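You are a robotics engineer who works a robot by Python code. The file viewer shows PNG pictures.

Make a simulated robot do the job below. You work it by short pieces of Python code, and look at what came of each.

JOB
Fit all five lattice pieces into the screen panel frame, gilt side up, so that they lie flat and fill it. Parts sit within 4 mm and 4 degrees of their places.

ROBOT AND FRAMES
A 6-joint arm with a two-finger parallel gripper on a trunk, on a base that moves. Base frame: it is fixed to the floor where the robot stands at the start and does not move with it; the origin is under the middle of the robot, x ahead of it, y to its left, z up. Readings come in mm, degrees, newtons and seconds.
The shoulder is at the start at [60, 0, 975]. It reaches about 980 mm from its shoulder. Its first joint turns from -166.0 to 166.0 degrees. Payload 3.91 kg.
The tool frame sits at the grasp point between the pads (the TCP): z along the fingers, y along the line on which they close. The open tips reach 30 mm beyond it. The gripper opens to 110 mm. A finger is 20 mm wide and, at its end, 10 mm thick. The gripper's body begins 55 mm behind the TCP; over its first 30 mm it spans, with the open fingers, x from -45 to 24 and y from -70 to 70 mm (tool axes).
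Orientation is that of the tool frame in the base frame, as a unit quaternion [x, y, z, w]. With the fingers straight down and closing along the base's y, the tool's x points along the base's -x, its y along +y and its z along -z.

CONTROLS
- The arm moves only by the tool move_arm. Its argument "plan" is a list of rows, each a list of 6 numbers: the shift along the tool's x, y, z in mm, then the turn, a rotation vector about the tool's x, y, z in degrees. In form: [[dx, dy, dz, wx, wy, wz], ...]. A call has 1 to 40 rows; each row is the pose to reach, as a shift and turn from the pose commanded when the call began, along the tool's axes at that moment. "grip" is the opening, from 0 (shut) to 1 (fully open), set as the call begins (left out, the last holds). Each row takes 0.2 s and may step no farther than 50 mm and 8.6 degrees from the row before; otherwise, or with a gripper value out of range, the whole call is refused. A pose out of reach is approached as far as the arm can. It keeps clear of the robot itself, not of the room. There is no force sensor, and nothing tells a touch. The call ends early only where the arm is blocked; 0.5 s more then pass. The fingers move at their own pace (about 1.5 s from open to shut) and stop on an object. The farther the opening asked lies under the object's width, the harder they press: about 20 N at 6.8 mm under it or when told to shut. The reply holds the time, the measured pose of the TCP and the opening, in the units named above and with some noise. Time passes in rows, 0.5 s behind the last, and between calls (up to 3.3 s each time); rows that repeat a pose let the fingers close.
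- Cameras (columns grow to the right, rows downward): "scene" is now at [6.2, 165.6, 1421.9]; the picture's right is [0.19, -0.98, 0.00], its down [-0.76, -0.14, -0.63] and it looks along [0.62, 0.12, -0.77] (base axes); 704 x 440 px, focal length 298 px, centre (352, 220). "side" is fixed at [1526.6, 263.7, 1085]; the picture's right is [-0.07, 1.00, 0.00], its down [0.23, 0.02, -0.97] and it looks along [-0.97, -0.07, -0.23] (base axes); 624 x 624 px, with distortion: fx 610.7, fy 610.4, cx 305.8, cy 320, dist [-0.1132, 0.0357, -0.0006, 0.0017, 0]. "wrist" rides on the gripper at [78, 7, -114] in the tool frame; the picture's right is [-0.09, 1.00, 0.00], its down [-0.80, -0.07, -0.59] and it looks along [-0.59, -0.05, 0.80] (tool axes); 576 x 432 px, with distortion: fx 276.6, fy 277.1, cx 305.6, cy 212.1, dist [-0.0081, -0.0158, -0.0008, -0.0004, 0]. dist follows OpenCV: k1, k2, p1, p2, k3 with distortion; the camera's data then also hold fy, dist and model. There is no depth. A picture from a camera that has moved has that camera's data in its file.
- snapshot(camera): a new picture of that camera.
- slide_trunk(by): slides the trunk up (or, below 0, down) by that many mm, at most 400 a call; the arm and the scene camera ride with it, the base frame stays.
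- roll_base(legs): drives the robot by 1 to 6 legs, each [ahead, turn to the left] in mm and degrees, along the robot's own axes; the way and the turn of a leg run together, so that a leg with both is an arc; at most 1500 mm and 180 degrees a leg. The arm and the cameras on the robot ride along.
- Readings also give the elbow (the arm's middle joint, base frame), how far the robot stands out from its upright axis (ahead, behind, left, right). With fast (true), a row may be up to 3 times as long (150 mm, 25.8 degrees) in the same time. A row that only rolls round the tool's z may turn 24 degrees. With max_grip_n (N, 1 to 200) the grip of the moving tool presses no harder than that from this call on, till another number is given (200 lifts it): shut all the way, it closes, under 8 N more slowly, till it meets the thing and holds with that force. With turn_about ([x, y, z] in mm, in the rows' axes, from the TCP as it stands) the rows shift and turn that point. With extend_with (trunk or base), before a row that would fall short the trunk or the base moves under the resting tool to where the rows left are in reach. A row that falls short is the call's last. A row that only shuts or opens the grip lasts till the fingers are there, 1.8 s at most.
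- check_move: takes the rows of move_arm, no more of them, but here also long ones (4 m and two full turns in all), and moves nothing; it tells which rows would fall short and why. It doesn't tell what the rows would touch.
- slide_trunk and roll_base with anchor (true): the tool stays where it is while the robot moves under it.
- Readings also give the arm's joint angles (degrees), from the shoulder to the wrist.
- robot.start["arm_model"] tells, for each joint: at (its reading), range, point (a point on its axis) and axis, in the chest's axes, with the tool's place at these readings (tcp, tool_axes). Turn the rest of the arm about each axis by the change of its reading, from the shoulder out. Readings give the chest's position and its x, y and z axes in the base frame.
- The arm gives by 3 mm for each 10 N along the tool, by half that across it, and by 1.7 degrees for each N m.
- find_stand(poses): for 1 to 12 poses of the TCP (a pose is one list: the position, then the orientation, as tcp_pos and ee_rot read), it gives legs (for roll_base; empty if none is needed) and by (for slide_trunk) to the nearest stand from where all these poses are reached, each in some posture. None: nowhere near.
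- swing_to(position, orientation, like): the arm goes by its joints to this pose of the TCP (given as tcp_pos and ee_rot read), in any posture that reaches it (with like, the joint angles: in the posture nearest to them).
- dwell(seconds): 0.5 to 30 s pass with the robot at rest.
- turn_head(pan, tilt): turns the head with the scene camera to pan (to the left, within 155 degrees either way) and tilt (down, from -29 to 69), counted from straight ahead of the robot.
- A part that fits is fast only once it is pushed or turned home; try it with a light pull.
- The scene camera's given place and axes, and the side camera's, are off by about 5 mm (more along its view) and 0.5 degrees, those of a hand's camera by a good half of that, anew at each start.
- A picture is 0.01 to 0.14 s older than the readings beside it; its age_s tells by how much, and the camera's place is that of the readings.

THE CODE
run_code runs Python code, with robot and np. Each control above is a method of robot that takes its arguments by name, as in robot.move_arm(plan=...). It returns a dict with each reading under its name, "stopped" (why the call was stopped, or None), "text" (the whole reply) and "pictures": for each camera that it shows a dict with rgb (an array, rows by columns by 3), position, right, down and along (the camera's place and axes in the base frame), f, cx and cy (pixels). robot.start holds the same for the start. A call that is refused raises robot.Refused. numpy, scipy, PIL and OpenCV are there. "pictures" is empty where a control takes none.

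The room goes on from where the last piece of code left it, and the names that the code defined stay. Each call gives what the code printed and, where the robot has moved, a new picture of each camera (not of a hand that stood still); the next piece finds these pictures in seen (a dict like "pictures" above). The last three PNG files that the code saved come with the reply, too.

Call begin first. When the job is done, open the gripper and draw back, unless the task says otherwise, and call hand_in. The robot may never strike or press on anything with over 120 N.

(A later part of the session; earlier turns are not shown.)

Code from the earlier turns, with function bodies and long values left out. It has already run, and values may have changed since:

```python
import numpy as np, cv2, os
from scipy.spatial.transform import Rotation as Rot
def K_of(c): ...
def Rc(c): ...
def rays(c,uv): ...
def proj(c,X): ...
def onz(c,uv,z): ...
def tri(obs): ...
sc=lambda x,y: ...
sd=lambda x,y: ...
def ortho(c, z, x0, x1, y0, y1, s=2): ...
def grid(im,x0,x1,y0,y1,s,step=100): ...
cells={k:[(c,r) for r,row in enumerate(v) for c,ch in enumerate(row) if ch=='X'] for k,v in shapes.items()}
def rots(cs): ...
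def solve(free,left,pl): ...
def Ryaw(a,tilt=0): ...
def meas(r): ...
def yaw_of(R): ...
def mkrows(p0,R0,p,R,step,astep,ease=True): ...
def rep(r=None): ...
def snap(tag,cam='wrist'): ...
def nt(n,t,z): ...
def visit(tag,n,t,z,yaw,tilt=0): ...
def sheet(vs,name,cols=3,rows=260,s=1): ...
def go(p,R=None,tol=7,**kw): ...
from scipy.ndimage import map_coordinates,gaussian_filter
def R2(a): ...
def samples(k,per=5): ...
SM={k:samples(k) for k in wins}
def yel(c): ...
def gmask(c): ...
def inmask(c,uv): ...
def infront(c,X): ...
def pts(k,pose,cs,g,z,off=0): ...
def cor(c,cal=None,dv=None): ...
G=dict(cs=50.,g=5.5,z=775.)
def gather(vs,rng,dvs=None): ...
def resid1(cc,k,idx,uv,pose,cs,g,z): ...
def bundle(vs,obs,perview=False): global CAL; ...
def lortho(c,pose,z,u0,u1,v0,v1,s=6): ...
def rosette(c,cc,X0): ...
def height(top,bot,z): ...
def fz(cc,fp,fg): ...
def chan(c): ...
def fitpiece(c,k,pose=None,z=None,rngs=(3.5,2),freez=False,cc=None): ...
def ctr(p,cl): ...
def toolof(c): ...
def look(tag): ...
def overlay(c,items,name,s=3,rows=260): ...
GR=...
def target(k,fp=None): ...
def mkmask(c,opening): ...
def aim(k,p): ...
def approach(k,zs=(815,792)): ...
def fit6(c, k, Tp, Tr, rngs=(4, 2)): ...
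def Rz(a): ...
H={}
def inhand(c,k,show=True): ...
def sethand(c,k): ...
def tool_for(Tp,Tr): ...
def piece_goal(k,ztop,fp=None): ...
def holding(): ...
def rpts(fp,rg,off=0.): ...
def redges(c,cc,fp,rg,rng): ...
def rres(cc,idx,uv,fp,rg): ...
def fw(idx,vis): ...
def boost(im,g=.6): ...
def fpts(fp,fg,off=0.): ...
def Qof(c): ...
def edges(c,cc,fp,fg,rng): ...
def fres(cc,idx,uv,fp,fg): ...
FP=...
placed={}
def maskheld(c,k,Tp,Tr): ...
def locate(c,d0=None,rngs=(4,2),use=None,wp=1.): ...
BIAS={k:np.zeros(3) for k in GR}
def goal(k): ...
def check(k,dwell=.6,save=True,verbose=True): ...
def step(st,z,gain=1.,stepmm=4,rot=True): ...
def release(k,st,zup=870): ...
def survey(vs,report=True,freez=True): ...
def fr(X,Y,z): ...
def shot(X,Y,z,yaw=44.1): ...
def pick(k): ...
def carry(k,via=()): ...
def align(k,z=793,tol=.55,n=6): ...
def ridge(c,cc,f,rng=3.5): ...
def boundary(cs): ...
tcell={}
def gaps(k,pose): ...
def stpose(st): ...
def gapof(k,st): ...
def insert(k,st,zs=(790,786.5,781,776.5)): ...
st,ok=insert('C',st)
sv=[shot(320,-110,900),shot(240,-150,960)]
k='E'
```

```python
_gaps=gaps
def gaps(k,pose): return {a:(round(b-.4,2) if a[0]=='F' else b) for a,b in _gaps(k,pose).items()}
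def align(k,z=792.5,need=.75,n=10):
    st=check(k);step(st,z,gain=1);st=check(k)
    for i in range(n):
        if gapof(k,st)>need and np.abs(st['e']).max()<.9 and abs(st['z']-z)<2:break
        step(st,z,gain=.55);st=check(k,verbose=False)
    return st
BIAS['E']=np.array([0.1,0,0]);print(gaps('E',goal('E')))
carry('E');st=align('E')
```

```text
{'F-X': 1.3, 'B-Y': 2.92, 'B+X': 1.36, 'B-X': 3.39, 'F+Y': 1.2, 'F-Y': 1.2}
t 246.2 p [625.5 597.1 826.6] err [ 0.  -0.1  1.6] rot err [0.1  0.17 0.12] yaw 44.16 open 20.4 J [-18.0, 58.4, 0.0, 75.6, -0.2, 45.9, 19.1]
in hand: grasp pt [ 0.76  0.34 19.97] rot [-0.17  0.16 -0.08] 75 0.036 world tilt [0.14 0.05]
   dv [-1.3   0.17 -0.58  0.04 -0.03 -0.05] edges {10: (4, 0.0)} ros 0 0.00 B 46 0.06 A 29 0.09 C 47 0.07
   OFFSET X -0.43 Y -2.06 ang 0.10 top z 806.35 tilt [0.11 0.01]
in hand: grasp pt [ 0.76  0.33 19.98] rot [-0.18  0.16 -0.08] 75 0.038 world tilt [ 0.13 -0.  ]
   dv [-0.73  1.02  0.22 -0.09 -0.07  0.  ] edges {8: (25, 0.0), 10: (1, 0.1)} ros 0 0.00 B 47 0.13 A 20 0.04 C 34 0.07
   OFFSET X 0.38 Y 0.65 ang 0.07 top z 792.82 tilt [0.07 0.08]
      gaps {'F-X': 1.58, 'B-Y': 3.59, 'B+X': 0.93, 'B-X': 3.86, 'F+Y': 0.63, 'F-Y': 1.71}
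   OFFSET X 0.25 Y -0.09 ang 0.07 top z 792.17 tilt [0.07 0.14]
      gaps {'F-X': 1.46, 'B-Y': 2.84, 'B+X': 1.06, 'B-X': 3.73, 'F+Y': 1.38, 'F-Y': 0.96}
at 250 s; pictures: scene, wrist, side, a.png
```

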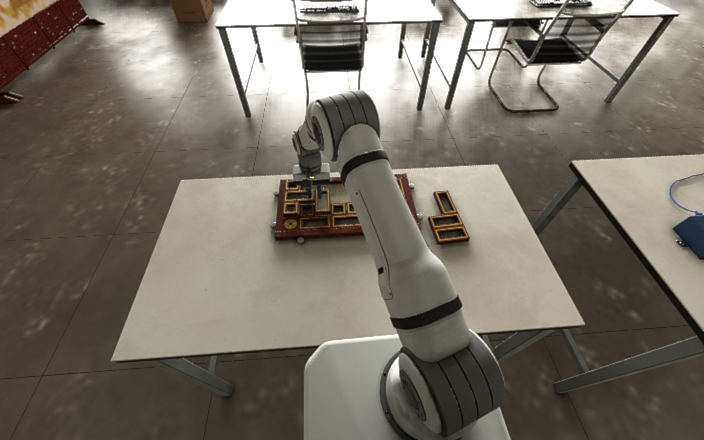

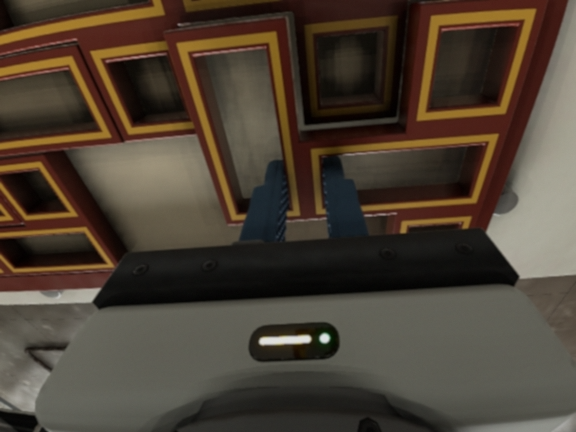

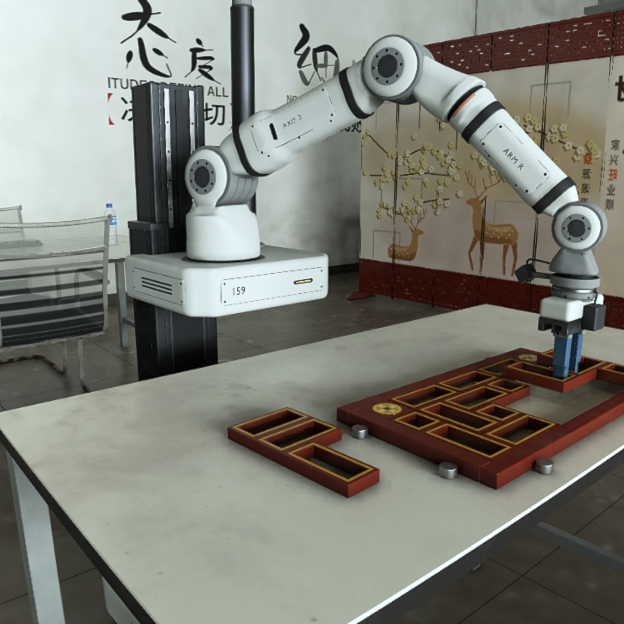

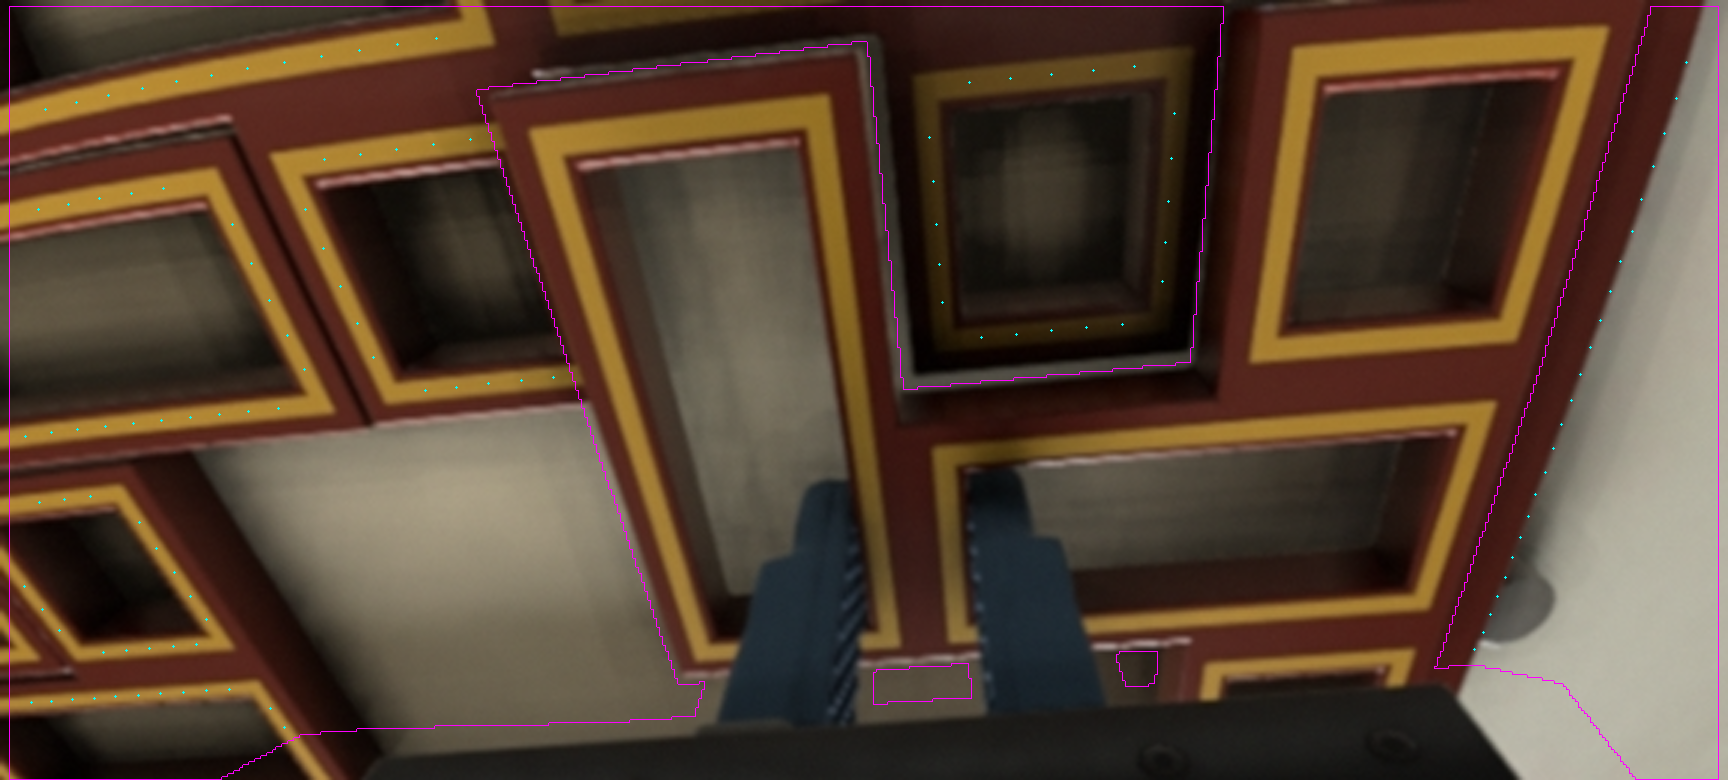

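```python
st,ok=insert('E',st);print(ok)
```

```text
OFFSET X 0.14 Y 0.21 ang 0.06 top z 789.77 tilt [0.03 0.17]
      hand change 0.04 deg 0.01 mm
      gaps {'F-X': 1.37, 'B-Y': 3.16, 'B+X': 1.17, 'B-X': 3.63, 'F+Y': 1.06, 'F-Y': 1.29}
   OFFSET X -0.28 Y -0.30 ang 0.01 top z 786.21 tilt [0.02 0.31]
      hand change 0.09 deg 0.02 mm
      gaps {'F-X': 1.04, 'B-Y': 2.6, 'B+X': 1.61, 'B-X': 3.15, 'F+Y': 1.53, 'F-Y': 0.86}
   OFFSET X -0.66 Y 0.20 ang -0.01 top z 780.01 tilt [0.01 0.38]
      hand change 0.10 deg 0.01 mm
      gaps {'F-X': 0.66, 'B-Y': 3.08, 'B+X': 1.99, 'B-X': 2.76, 'F+Y': 1.02, 'F-Y': 1.37}
   OFFSET X -0.04 Y 0.66 ang -0.07 top z 777.22 tilt [0.01 0.48]
      hand change 0.11 deg 0.02 mm
      gaps {'F-X': 1.2, 'B-Y': 3.47, 'B+X': 1.39, 'B-X': 3.3, 'F+Y': 0.46, 'F-Y': 1.88}
in hand: grasp pt [ 0.75  0.35 19.99] rot [-0.07  0.21 -0.09] 76 0.038 world tilt [0.03 0.16]
   dv [-2.37  2.41  0.14 -0.32 -0.07 -0.27] edges {8: (15, 0.0)} ros 0 0.00 B 40 0.31 A 14 0.30 C 22 0.18
   OFFSET X -0.06 Y 0.21 ang -0.11 top z 774.56 tilt [-0.04  0.48]
      gaps {'F-X': 1.14, 'B-Y': 3.0, 'B+X': 1.43, 'B-X': 3.24, 'F+Y': 0.84, 'F-Y': 1.47}
      hand change 0.11 deg 0.02 mm
True
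at 256 s; pictures: scene, wrist, side, a.png
```

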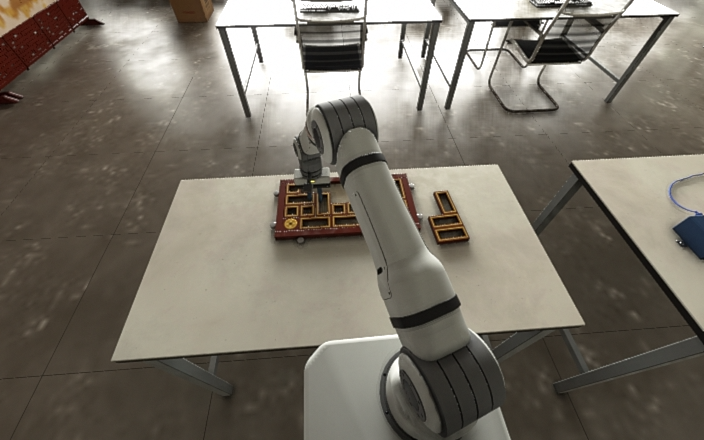

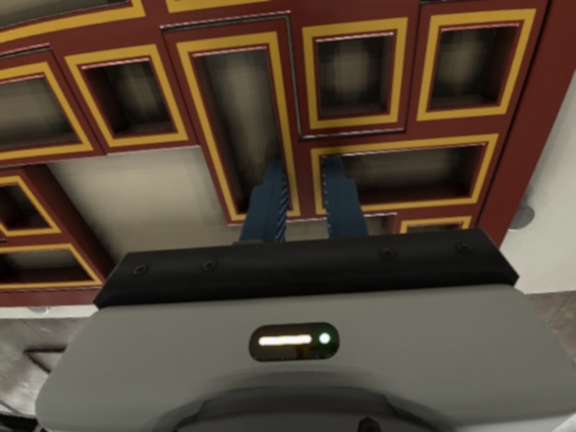

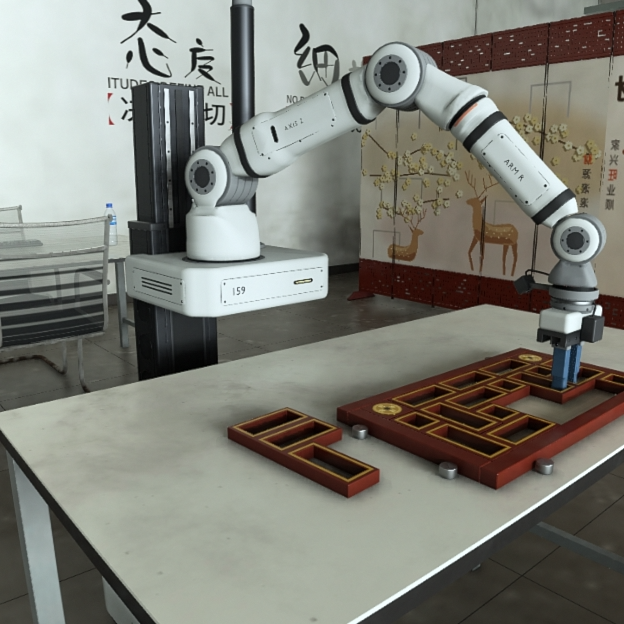

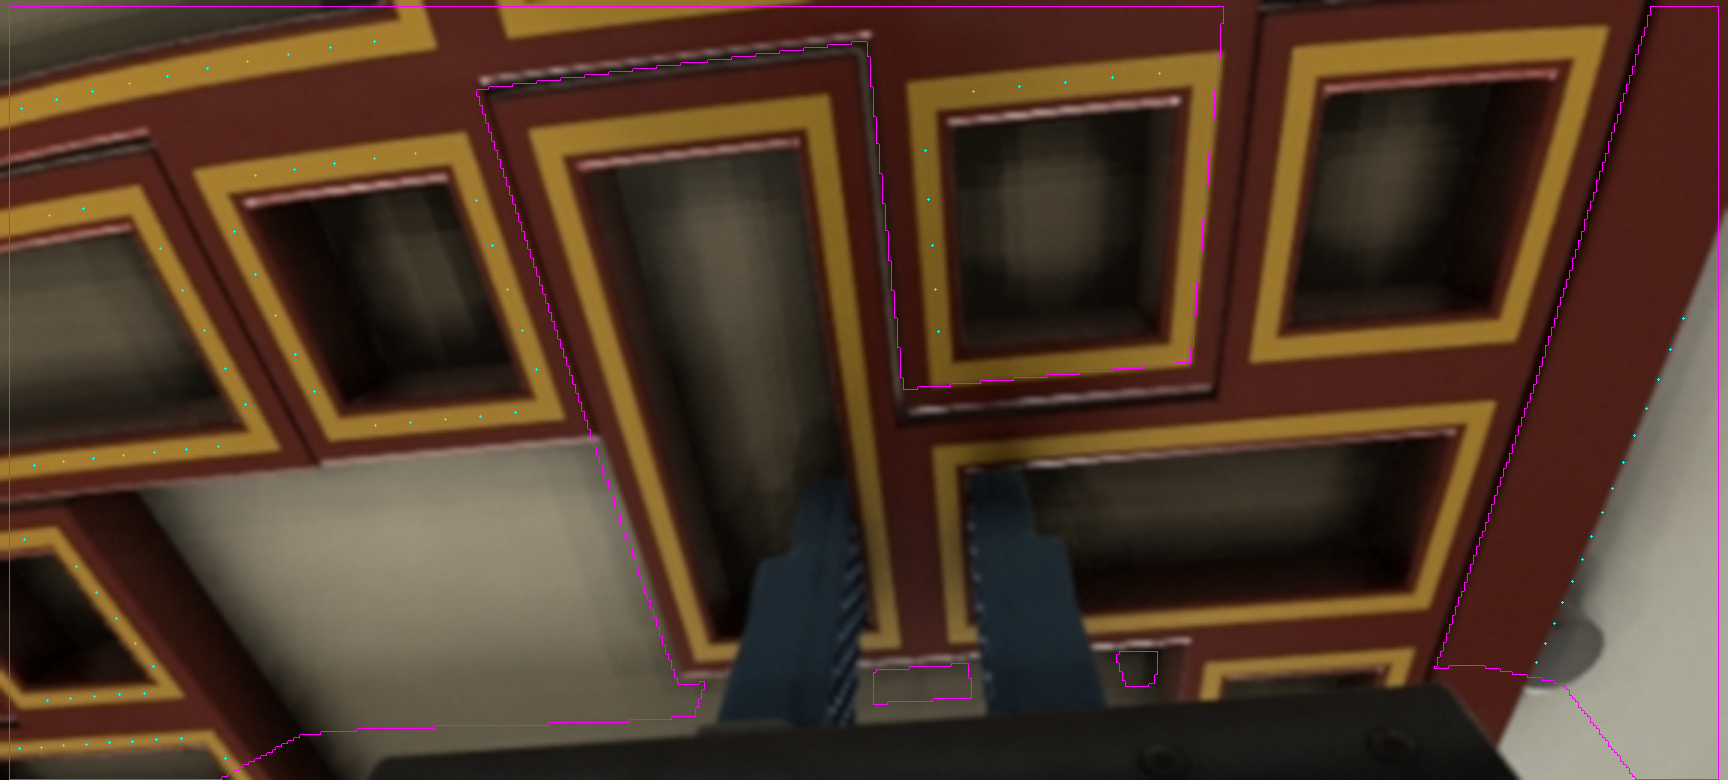

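```python
release('E',st)
sv=[shot(110,-110,900),shot(208,-150,960),shot(300,-110,900)]
print(survey(sv).round(2));sheet(sv,'b.png',1,260,2)
k='D';pick(k)
```

```text
t 258.1 p [627.6 596.5 795.1] err [-0.1  0.5  0.5] rot err [ 0.11  0.06 -0.01] yaw 44.16 open 38.5 J [-17.9, 61.8, 0.0, 74.2, -0.2, 43.9, 19.0]
t 260.9 p [626.4 597.2 870.6] err [-1.3  1.2  0.6] rot err [ 0.11  0.06 -0.01] yaw 44.16 open 38.5 J [-17.9, 54.5, 0.0, 75.7, -0.2, 49.7, 19.0]
B offset [ 0.13 -0.61] ang -0.12 top z 774.49 n 268
A offset [-0.2  -0.49] ang -0.39 top z 774.49 n 296
C offset [0.78 0.3 ] ang -0.05 top z 774.53 n 258
E offset [ 0.85 -0.2 ] ang 0.09 top z 774.62 n 260
[[-0.46  0.56  0.26  0.   -0.   -0.04]
 [-2.1  -0.93  0.75  0.08 -0.01 -0.1 ]
 [-0.4   0.7   0.88  0.07 -0.07  0.01]]
t 269.6 p [869.8 207.8 865. ] err [2.7 0.6 0. ] rot err [ 0.17 -0.19  0.06] yaw -41.73 open 40.2 J [25.5, 45.7, 0.0, 95.7, 0.1, 38.4, 61.1]
piece [ 955.45  267.27 -131.78  769.9 ] 103 0.04 off [-1.6  0.6] dyaw -0.09 tcp above top 95.6
t 271.3 p [867.3 208.5 815.1] err [-0.   2.6  0.6] rot err [-0.32  0.12  0.31] yaw -41.47 open 40.2 J [25.3, 51.1, 0.0, 95.1, -0.3, 34.2, 61.6]
piece [ 954.65  268.   -131.79  769.19] 98 0.04 off [ 1.3 -0. ] dyaw -0.20 tcp above top 44.6
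t 272.4 p [868.9 207.6 791.1] err [2.4 1.  1.7] rot err [ 0.21 -0.08  0.2 ] yaw -41.58 open 40.2 J [25.4, 53.8, 0.0, 94.1, 0.0, 31.9, 61.2]
piece [ 954.64  268.97 -131.66  770.23] 94 0.04 off [-1.3 -0.2] dyaw -0.23 tcp above top 20.8
in hand: grasp pt [ 2.08 -0.58 20.75] rot [0.17 0.03 0.23] 94 0.035 world tilt [-0.05  0.04]
t 274.8 p [869.1 207.7 790.8] err [ 1.1  0.1 -0.2] rot err [ 0.04  0.14 -0.66] yaw -42.09 open 20.3 J [25.4, 53.9, 0.0, 94.1, 0.0, 31.9, 61.7]
in hand: grasp pt [ 2.15  0.33 20.51] rot [ 0.16  0.02 -0.34] 89 0.036 world tilt [0.05 0.08]
t 275.9 p [868.4 207.2 798.2] err [-0.6  0.3  0.3] rot err [-0.06 -0.03  0.06] yaw -42.09 open 20.3 J [25.4, 53.1, 0.0, 94.4, 0.0, 32.4, 61.7]
in hand: grasp pt [ 2.15  0.33 20.51] rot [ 0.16  0.02 -0.34] 89 0.039 world tilt [0.05 0.  ]
in hand: grasp pt [ 2.15  0.33 20.51] rot [ 0.15  0.02 -0.33] 89 0.038 world tilt [ 0.04 -0.01]
at 278 s; pictures: scene, wrist, side, b.png, a.png
```

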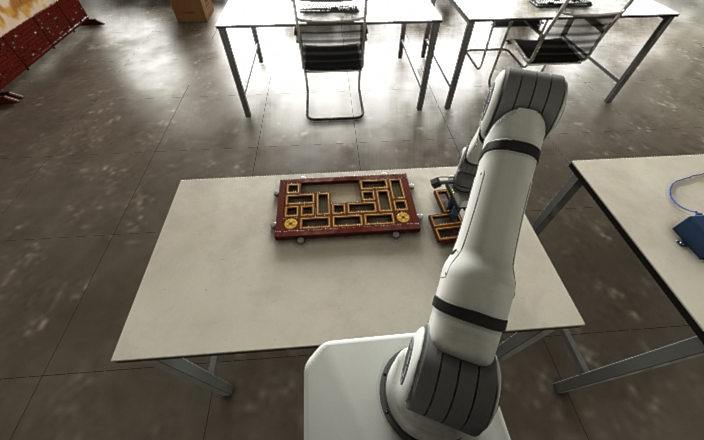

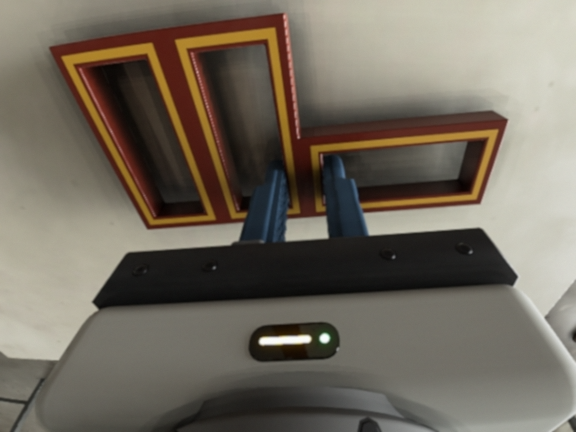

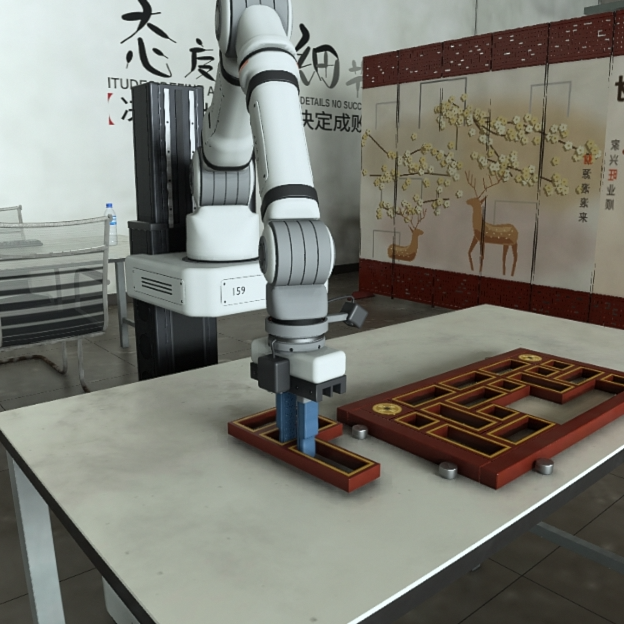

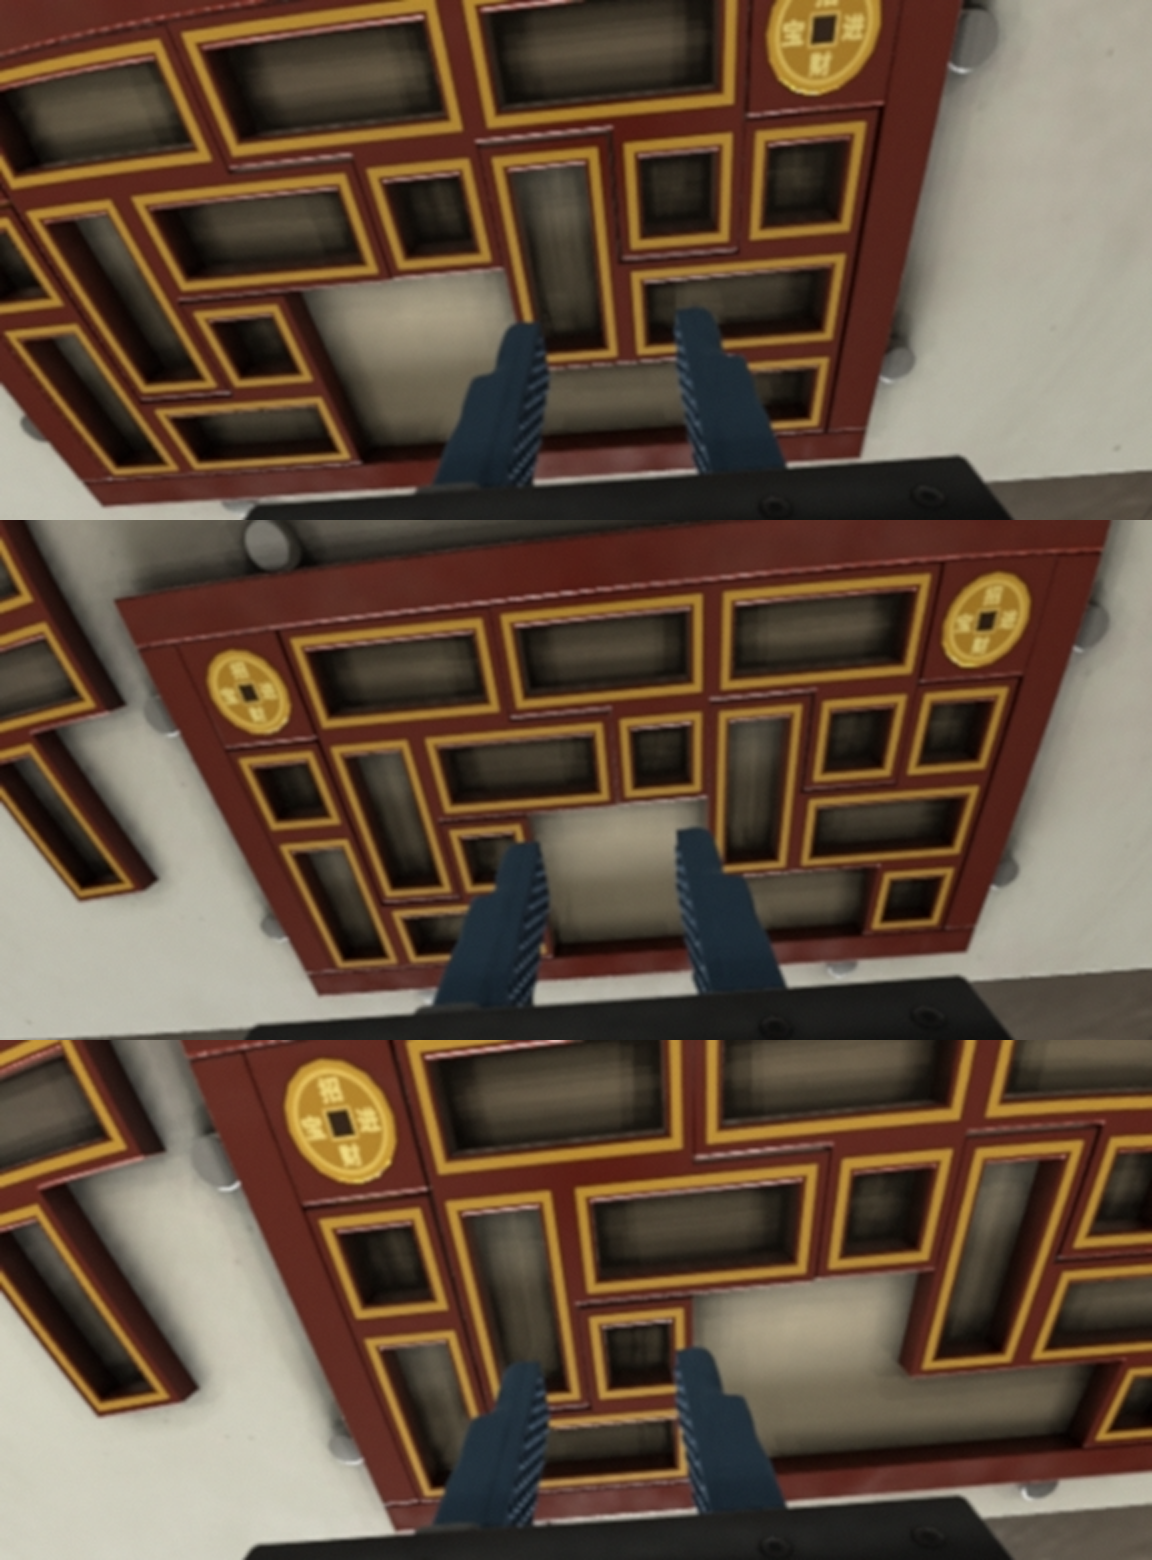

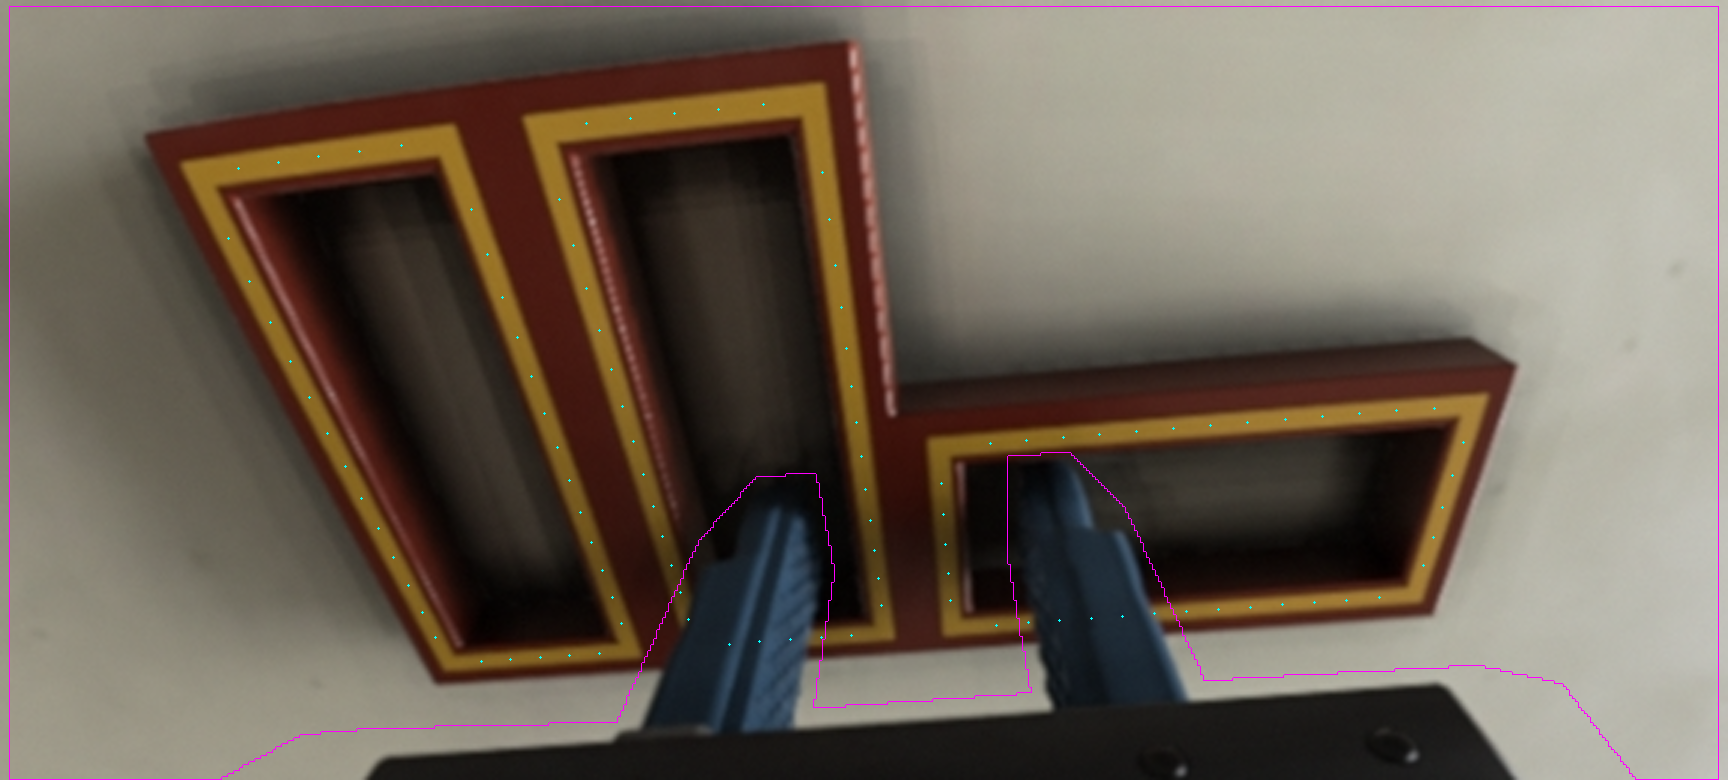

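```python
BIAS['D']=np.array([0.8,-.7,0]);print(gaps('D',goal('D')))
carry('D');st=align('D',need=1.0)
```

```text
{'E-X': 2.33, 'B-Y': 2.34, 'F+Y': 1.9, 'E-Y': 1.77, 'C+X': 2.34, 'A-Y': 1.55}
t 284.6 p [699.1 597.5 824.9] err [-1.   0.6 -0.6] rot err [-0.23 -0.13  0.4 ] yaw 44.16 open 20.3 J [-12.6, 63.7, 0.0, 64.0, -0.2, 52.3, 13.7]
in hand: grasp pt [ 2.2   0.32 20.51] rot [ 0.13 -0.01 -0.32] 89 0.044 world tilt [-0.17  0.2 ]
   dv [-0.19 -0.61 -0.75  0.09 -0.03  0.  ] edges {8: (3, 0.1), 10: (32, -0.2)} ros 0 0.00 A 20 0.06 C 42 0.11 E 57 0.05
   OFFSET X -2.73 Y -0.28 ang 0.21 top z 805.22 tilt [-0.2   0.12]
in hand: grasp pt [ 2.2   0.32 20.51] rot [ 0.12 -0.   -0.32] 89 0.045 world tilt [-0.12  0.16]
   dv [-1.71 -0.55  0.64  0.06 -0.08 -0.07] edges {10: (56, -0.0)} ros 0 0.00 A 16 0.10 C 39 0.11 E 54 0.12
   OFFSET X 0.34 Y 0.41 ang 0.20 top z 793.52 tilt [-0.2   0.11]
      gaps {'E-X': 2.77, 'B-Y': 2.76, 'F+Y': 1.14, 'E-Y': 1.99, 'C+X': 1.72, 'A-Y': 2.15}
at 287 s; pictures: scene, wrist, side, a.png
```

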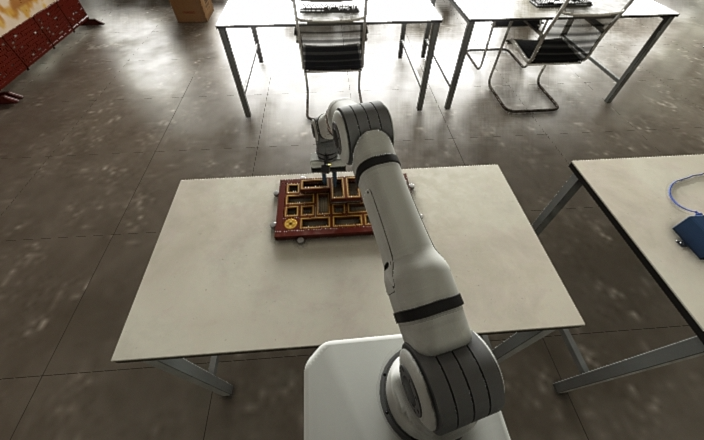

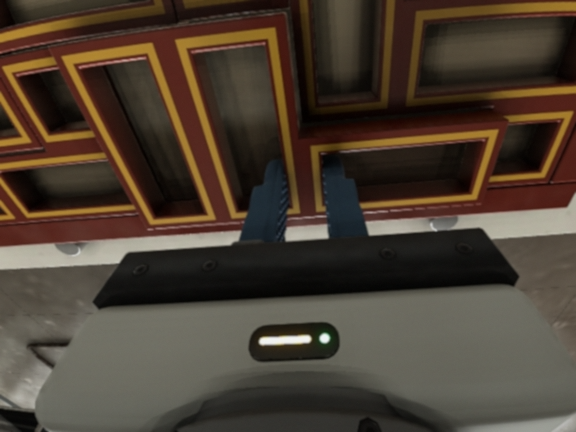

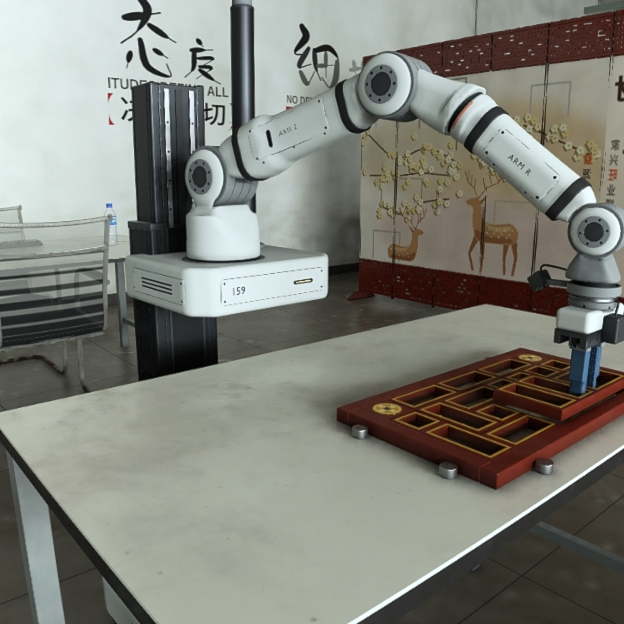

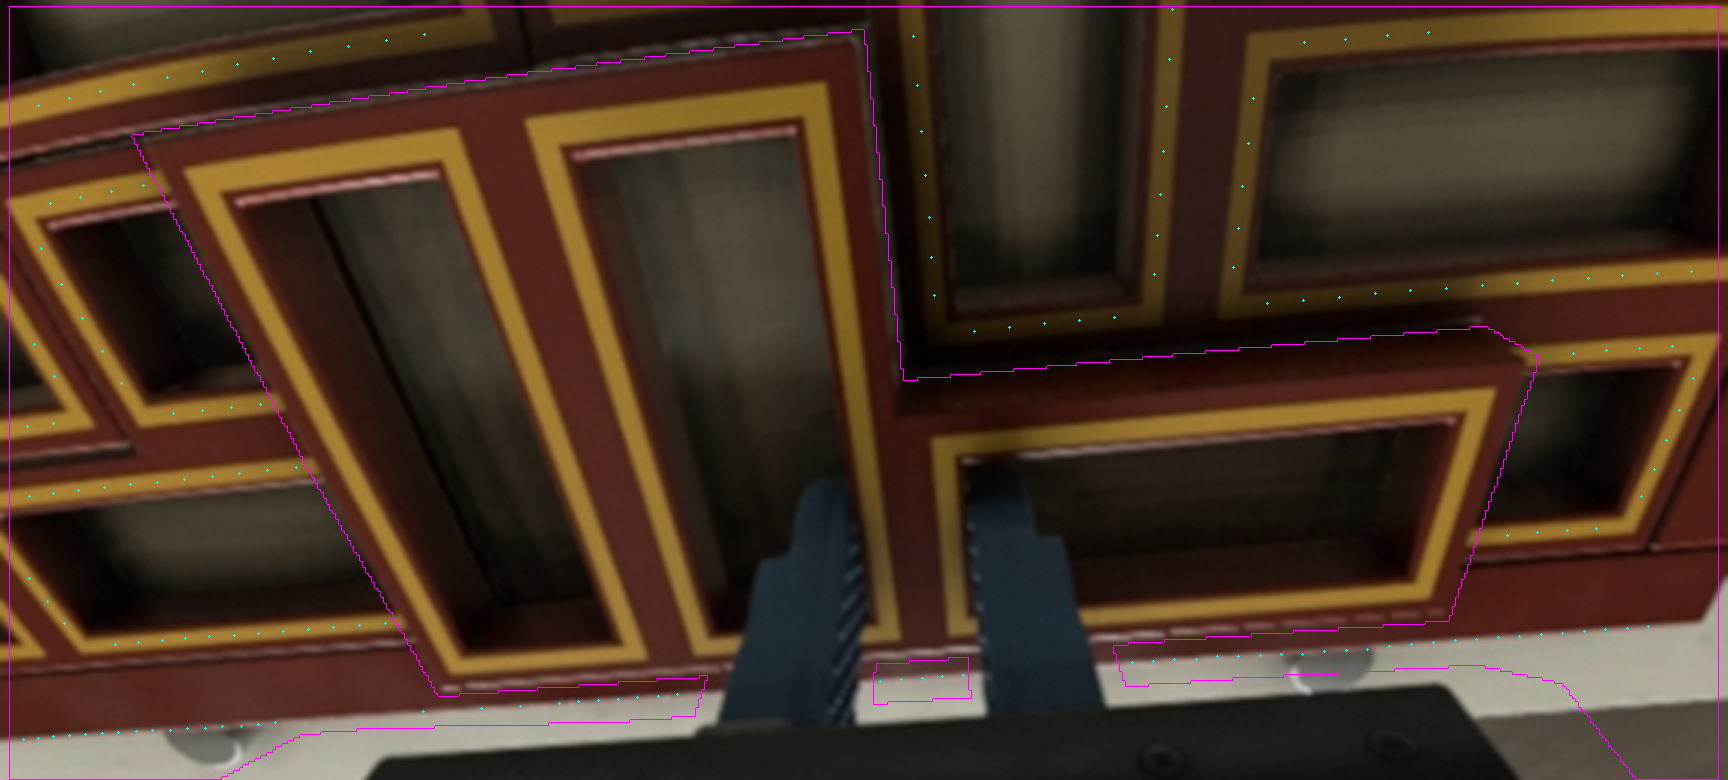

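```python
st,ok=insert('D',st);print(ok)
```

```text
OFFSET X 1.00 Y 0.20 ang 0.08 top z 789.64 tilt [0.05 0.07]
      hand change 0.05 deg 0.02 mm
      gaps {'E-X': 3.43, 'B-Y': 2.53, 'F+Y': 1.57, 'E-Y': 1.95, 'C+X': 1.24, 'A-Y': 1.81}
   OFFSET X 0.81 Y 0.12 ang -0.03 top z 786.98 tilt [-0.21  0.34]
      hand change 0.65 deg 0.15 mm
CONTACT
False
at 291 s; pictures: scene, wrist, side, a.png
```

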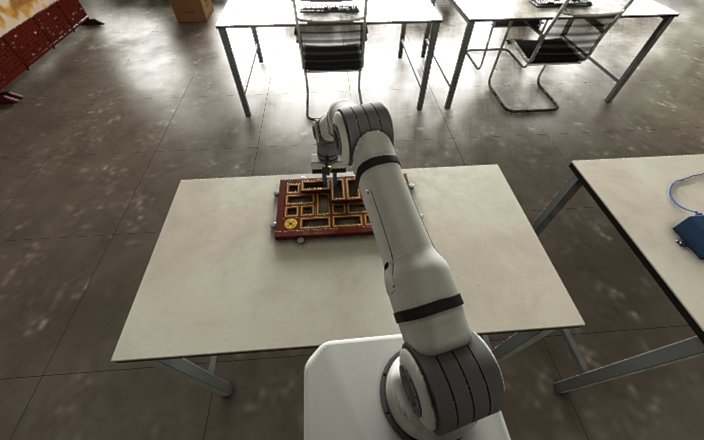

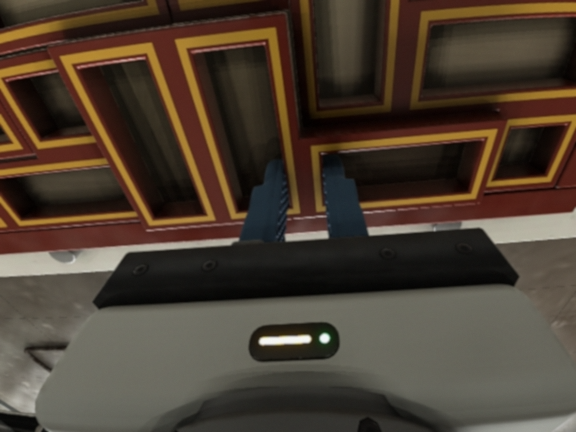

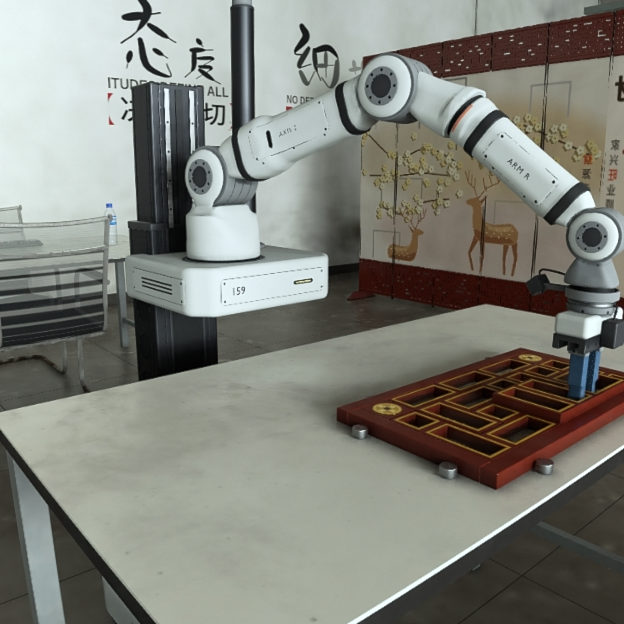

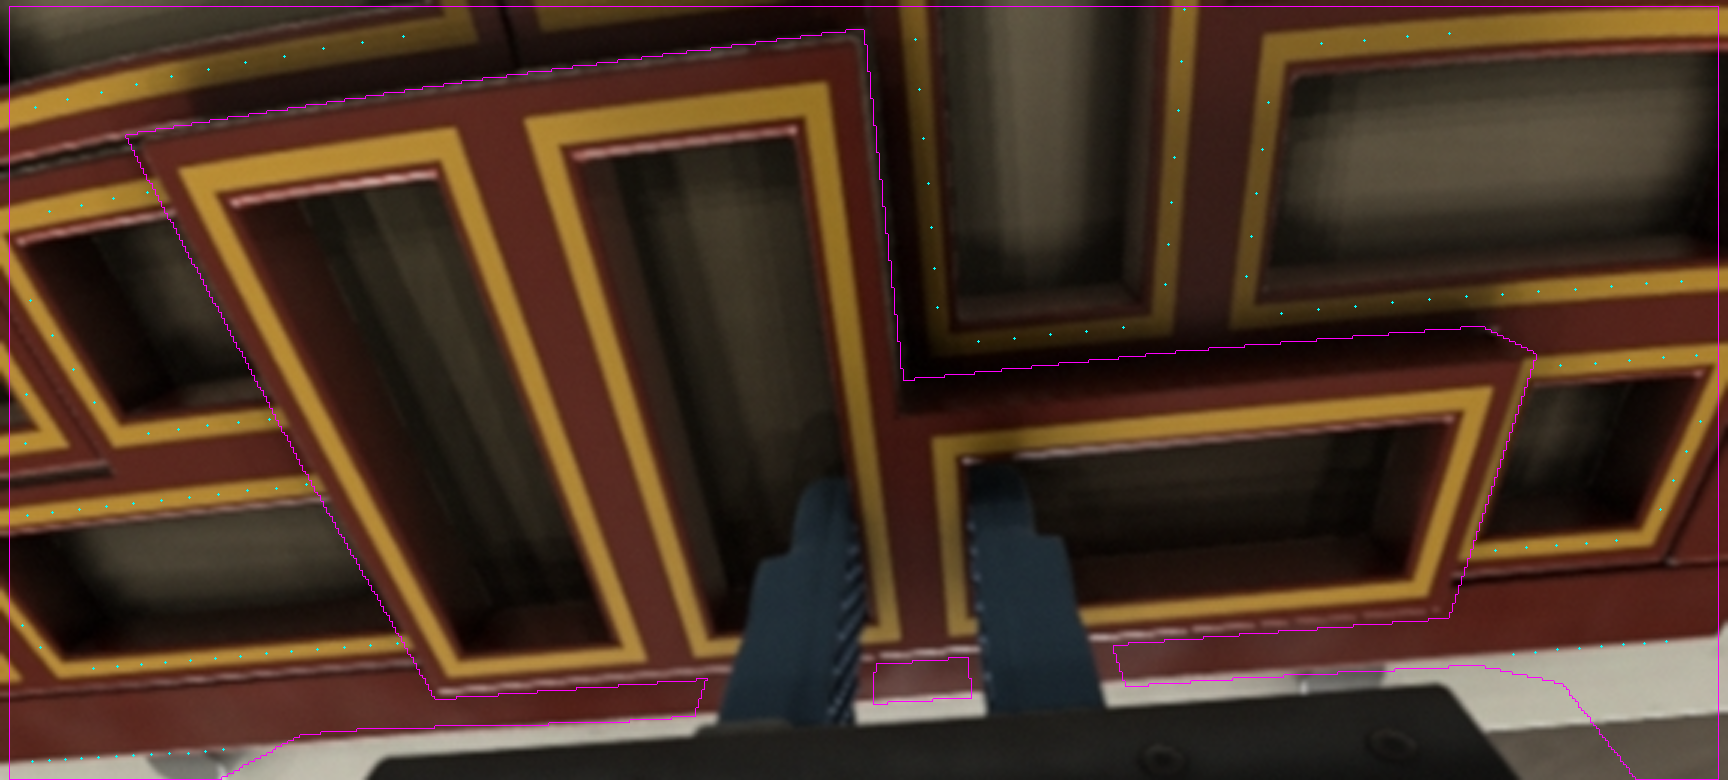

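```python
gapof(k,st)
step(st,791.5,gain=0,stepmm=2.5,rot=False);st=check(k);gapof(k,st)
for i in range(8):
    if np.abs(st['e']).max()<.45 and abs(st['ang'])<.2 and np.degrees(np.linalg.norm(st['Tr'][:2,2]))<.35:break
    step(st,791,gain=.5,rot=abs(st['ang'])>.2 or np.degrees(np.linalg.norm(st['Tr'][:2,2]))>.3);st=check(k,verbose=False)
st=check(k);gapof(k,st)
```

```text
gaps {'E-X': 3.14, 'B-Y': 2.45, 'F+Y': 1.73, 'E-Y': 1.88, 'C+X': 1.52, 'A-Y': 1.63}
in hand: grasp pt [ 2.2  0.4 20.4] rot [ 0.75  0.05 -0.22] 89 0.045 world tilt [-0.29  0.38]
   dv [-1.19  0.96 -0.63 -0.03  0.16 -0.13] edges {10: (42, 0.1)} ros 0 0.00 A 14 0.28 C 37 0.16 E 54 0.22
   OFFSET X 0.67 Y 0.66 ang -0.02 top z 791.01 tilt [-0.12  0.41]
      gaps {'E-X': 3.02, 'B-Y': 2.97, 'F+Y': 1.22, 'E-Y': 2.4, 'C+X': 1.65, 'A-Y': 2.17}
   OFFSET X 0.55 Y -0.05 ang -0.02 top z 791.30 tilt [-0.1   0.44]
   OFFSET X -0.51 Y 0.25 ang -0.02 top z 790.63 tilt [-0.11  0.42]
   OFFSET X 0.19 Y 0.69 ang -0.04 top z 791.44 tilt [-0.19 -0.34]
   OFFSET X 0.11 Y -0.02 ang -0.03 top z 790.77 tilt [ 0.25 -0.04]
in hand: grasp pt [ 2.2  0.4 20.4] rot [ 0.7   0.03 -0.22] 89 0.043 world tilt [ 0.16 -0.08]
   dv [-0.02  0.36 -0.16 -0.05  0.09 -0.16] edges {10: (35, 0.1)} ros 0 0.00 A 13 0.27 C 36 0.17 E 57 0.22
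   OFFSET X 0.08 Y 0.02 ang -0.03 top z 790.77 tilt [ 0.25 -0.04]
      gaps {'E-X': 2.34, 'B-Y': 2.33, 'F+Y': 1.84, 'E-Y': 1.76, 'C+X': 2.33, 'A-Y': 1.52}
at 297 s; pictures: scene, wrist, side, a.png
```

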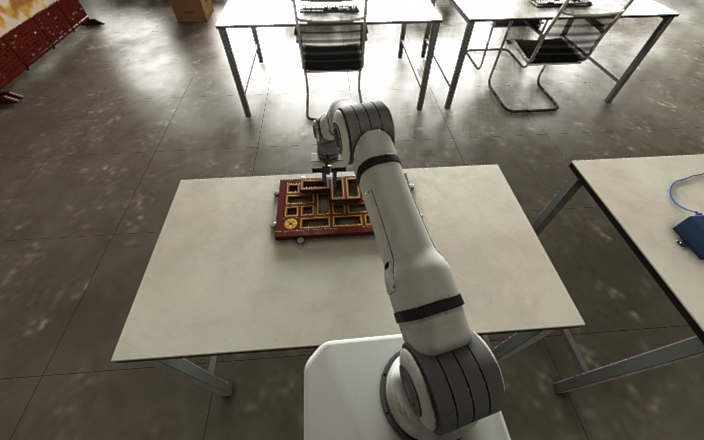

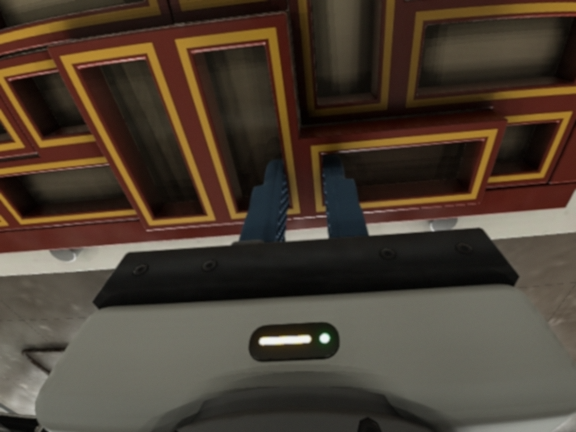

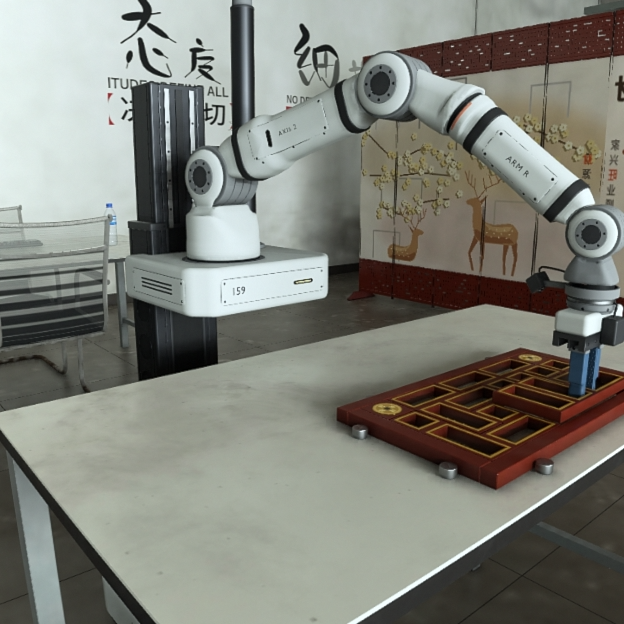

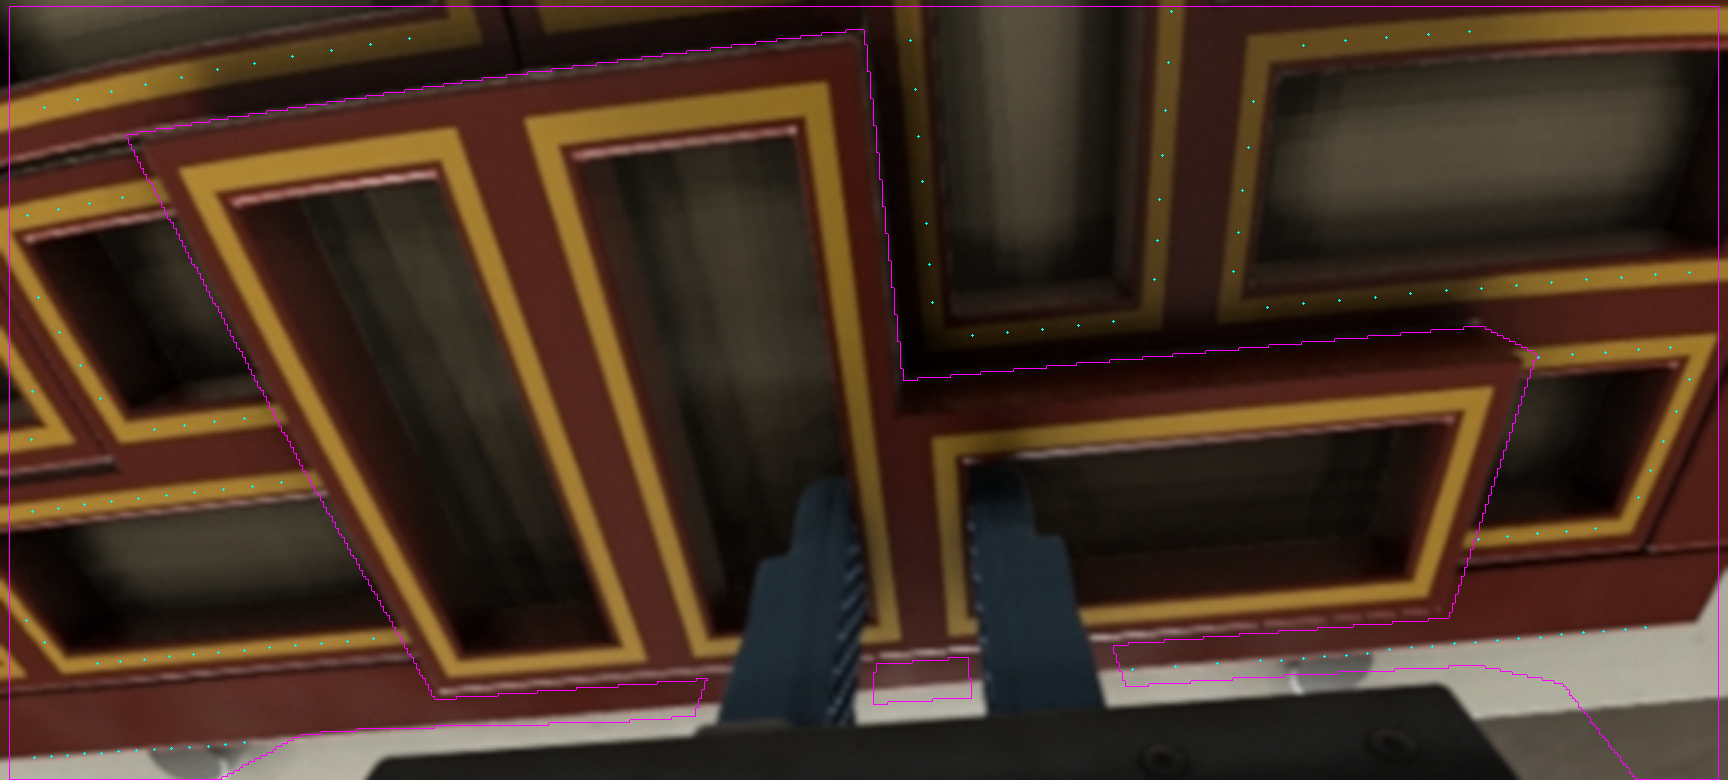

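```python
c=st['c'];Tp,Tr=inhand(c,k,False);cm=maskheld(c,k,Tp,Tr)
d,info,_,_=locate(cm,use=['E']);print(info,d.round(2));cc=cor(cm,dv=d)
for kk in 'AC':
    ps,z=placed[kk];idx,uv=ridge(cm,cc,lambda o:pts(kk,ps,52,G['g'],z,o),3);rr=resid1(cc,kk,idx,uv,ps,52,G['g'],z)
    nf=np.round(SM[kk][1][idx]@R2(ps[2]).T@R2(FP[2]))
    print(kk,'shift rel. E: X',(rr*nf[:,0])[nf[:,0]!=0].round(1),'Y',(rr*nf[:,1])[nf[:,1]!=0].round(1))
```

```text
edges {10: (34, 0.1)} ros 0 0.00 E 57 0.11 [ 1.28  0.67  0.11 -0.13  0.43  0.06]
A shift rel. E: X [-0.5] Y [0.9 0.8 0.8 0.7 0.7 0.6 0.4 0.4 0.3 0.3 0.2 0.2]
C shift rel. E: X [-1.4 -0.2 -0.2 -0.3 -0.4] Y [0.9 0.9 0.9 0.9 0.9 0.9 1.  1.  1.  1.  0.5 0.5 0.5 0.5 0.5 0.5 0.6 0.5
 0.5 0.5 0.5 0.6 0.6 1.1 1.2 1.2 1.2 0.9 0.9 0.9 1. ]
at 297 s; pictures: none, as the robot has not moved
```

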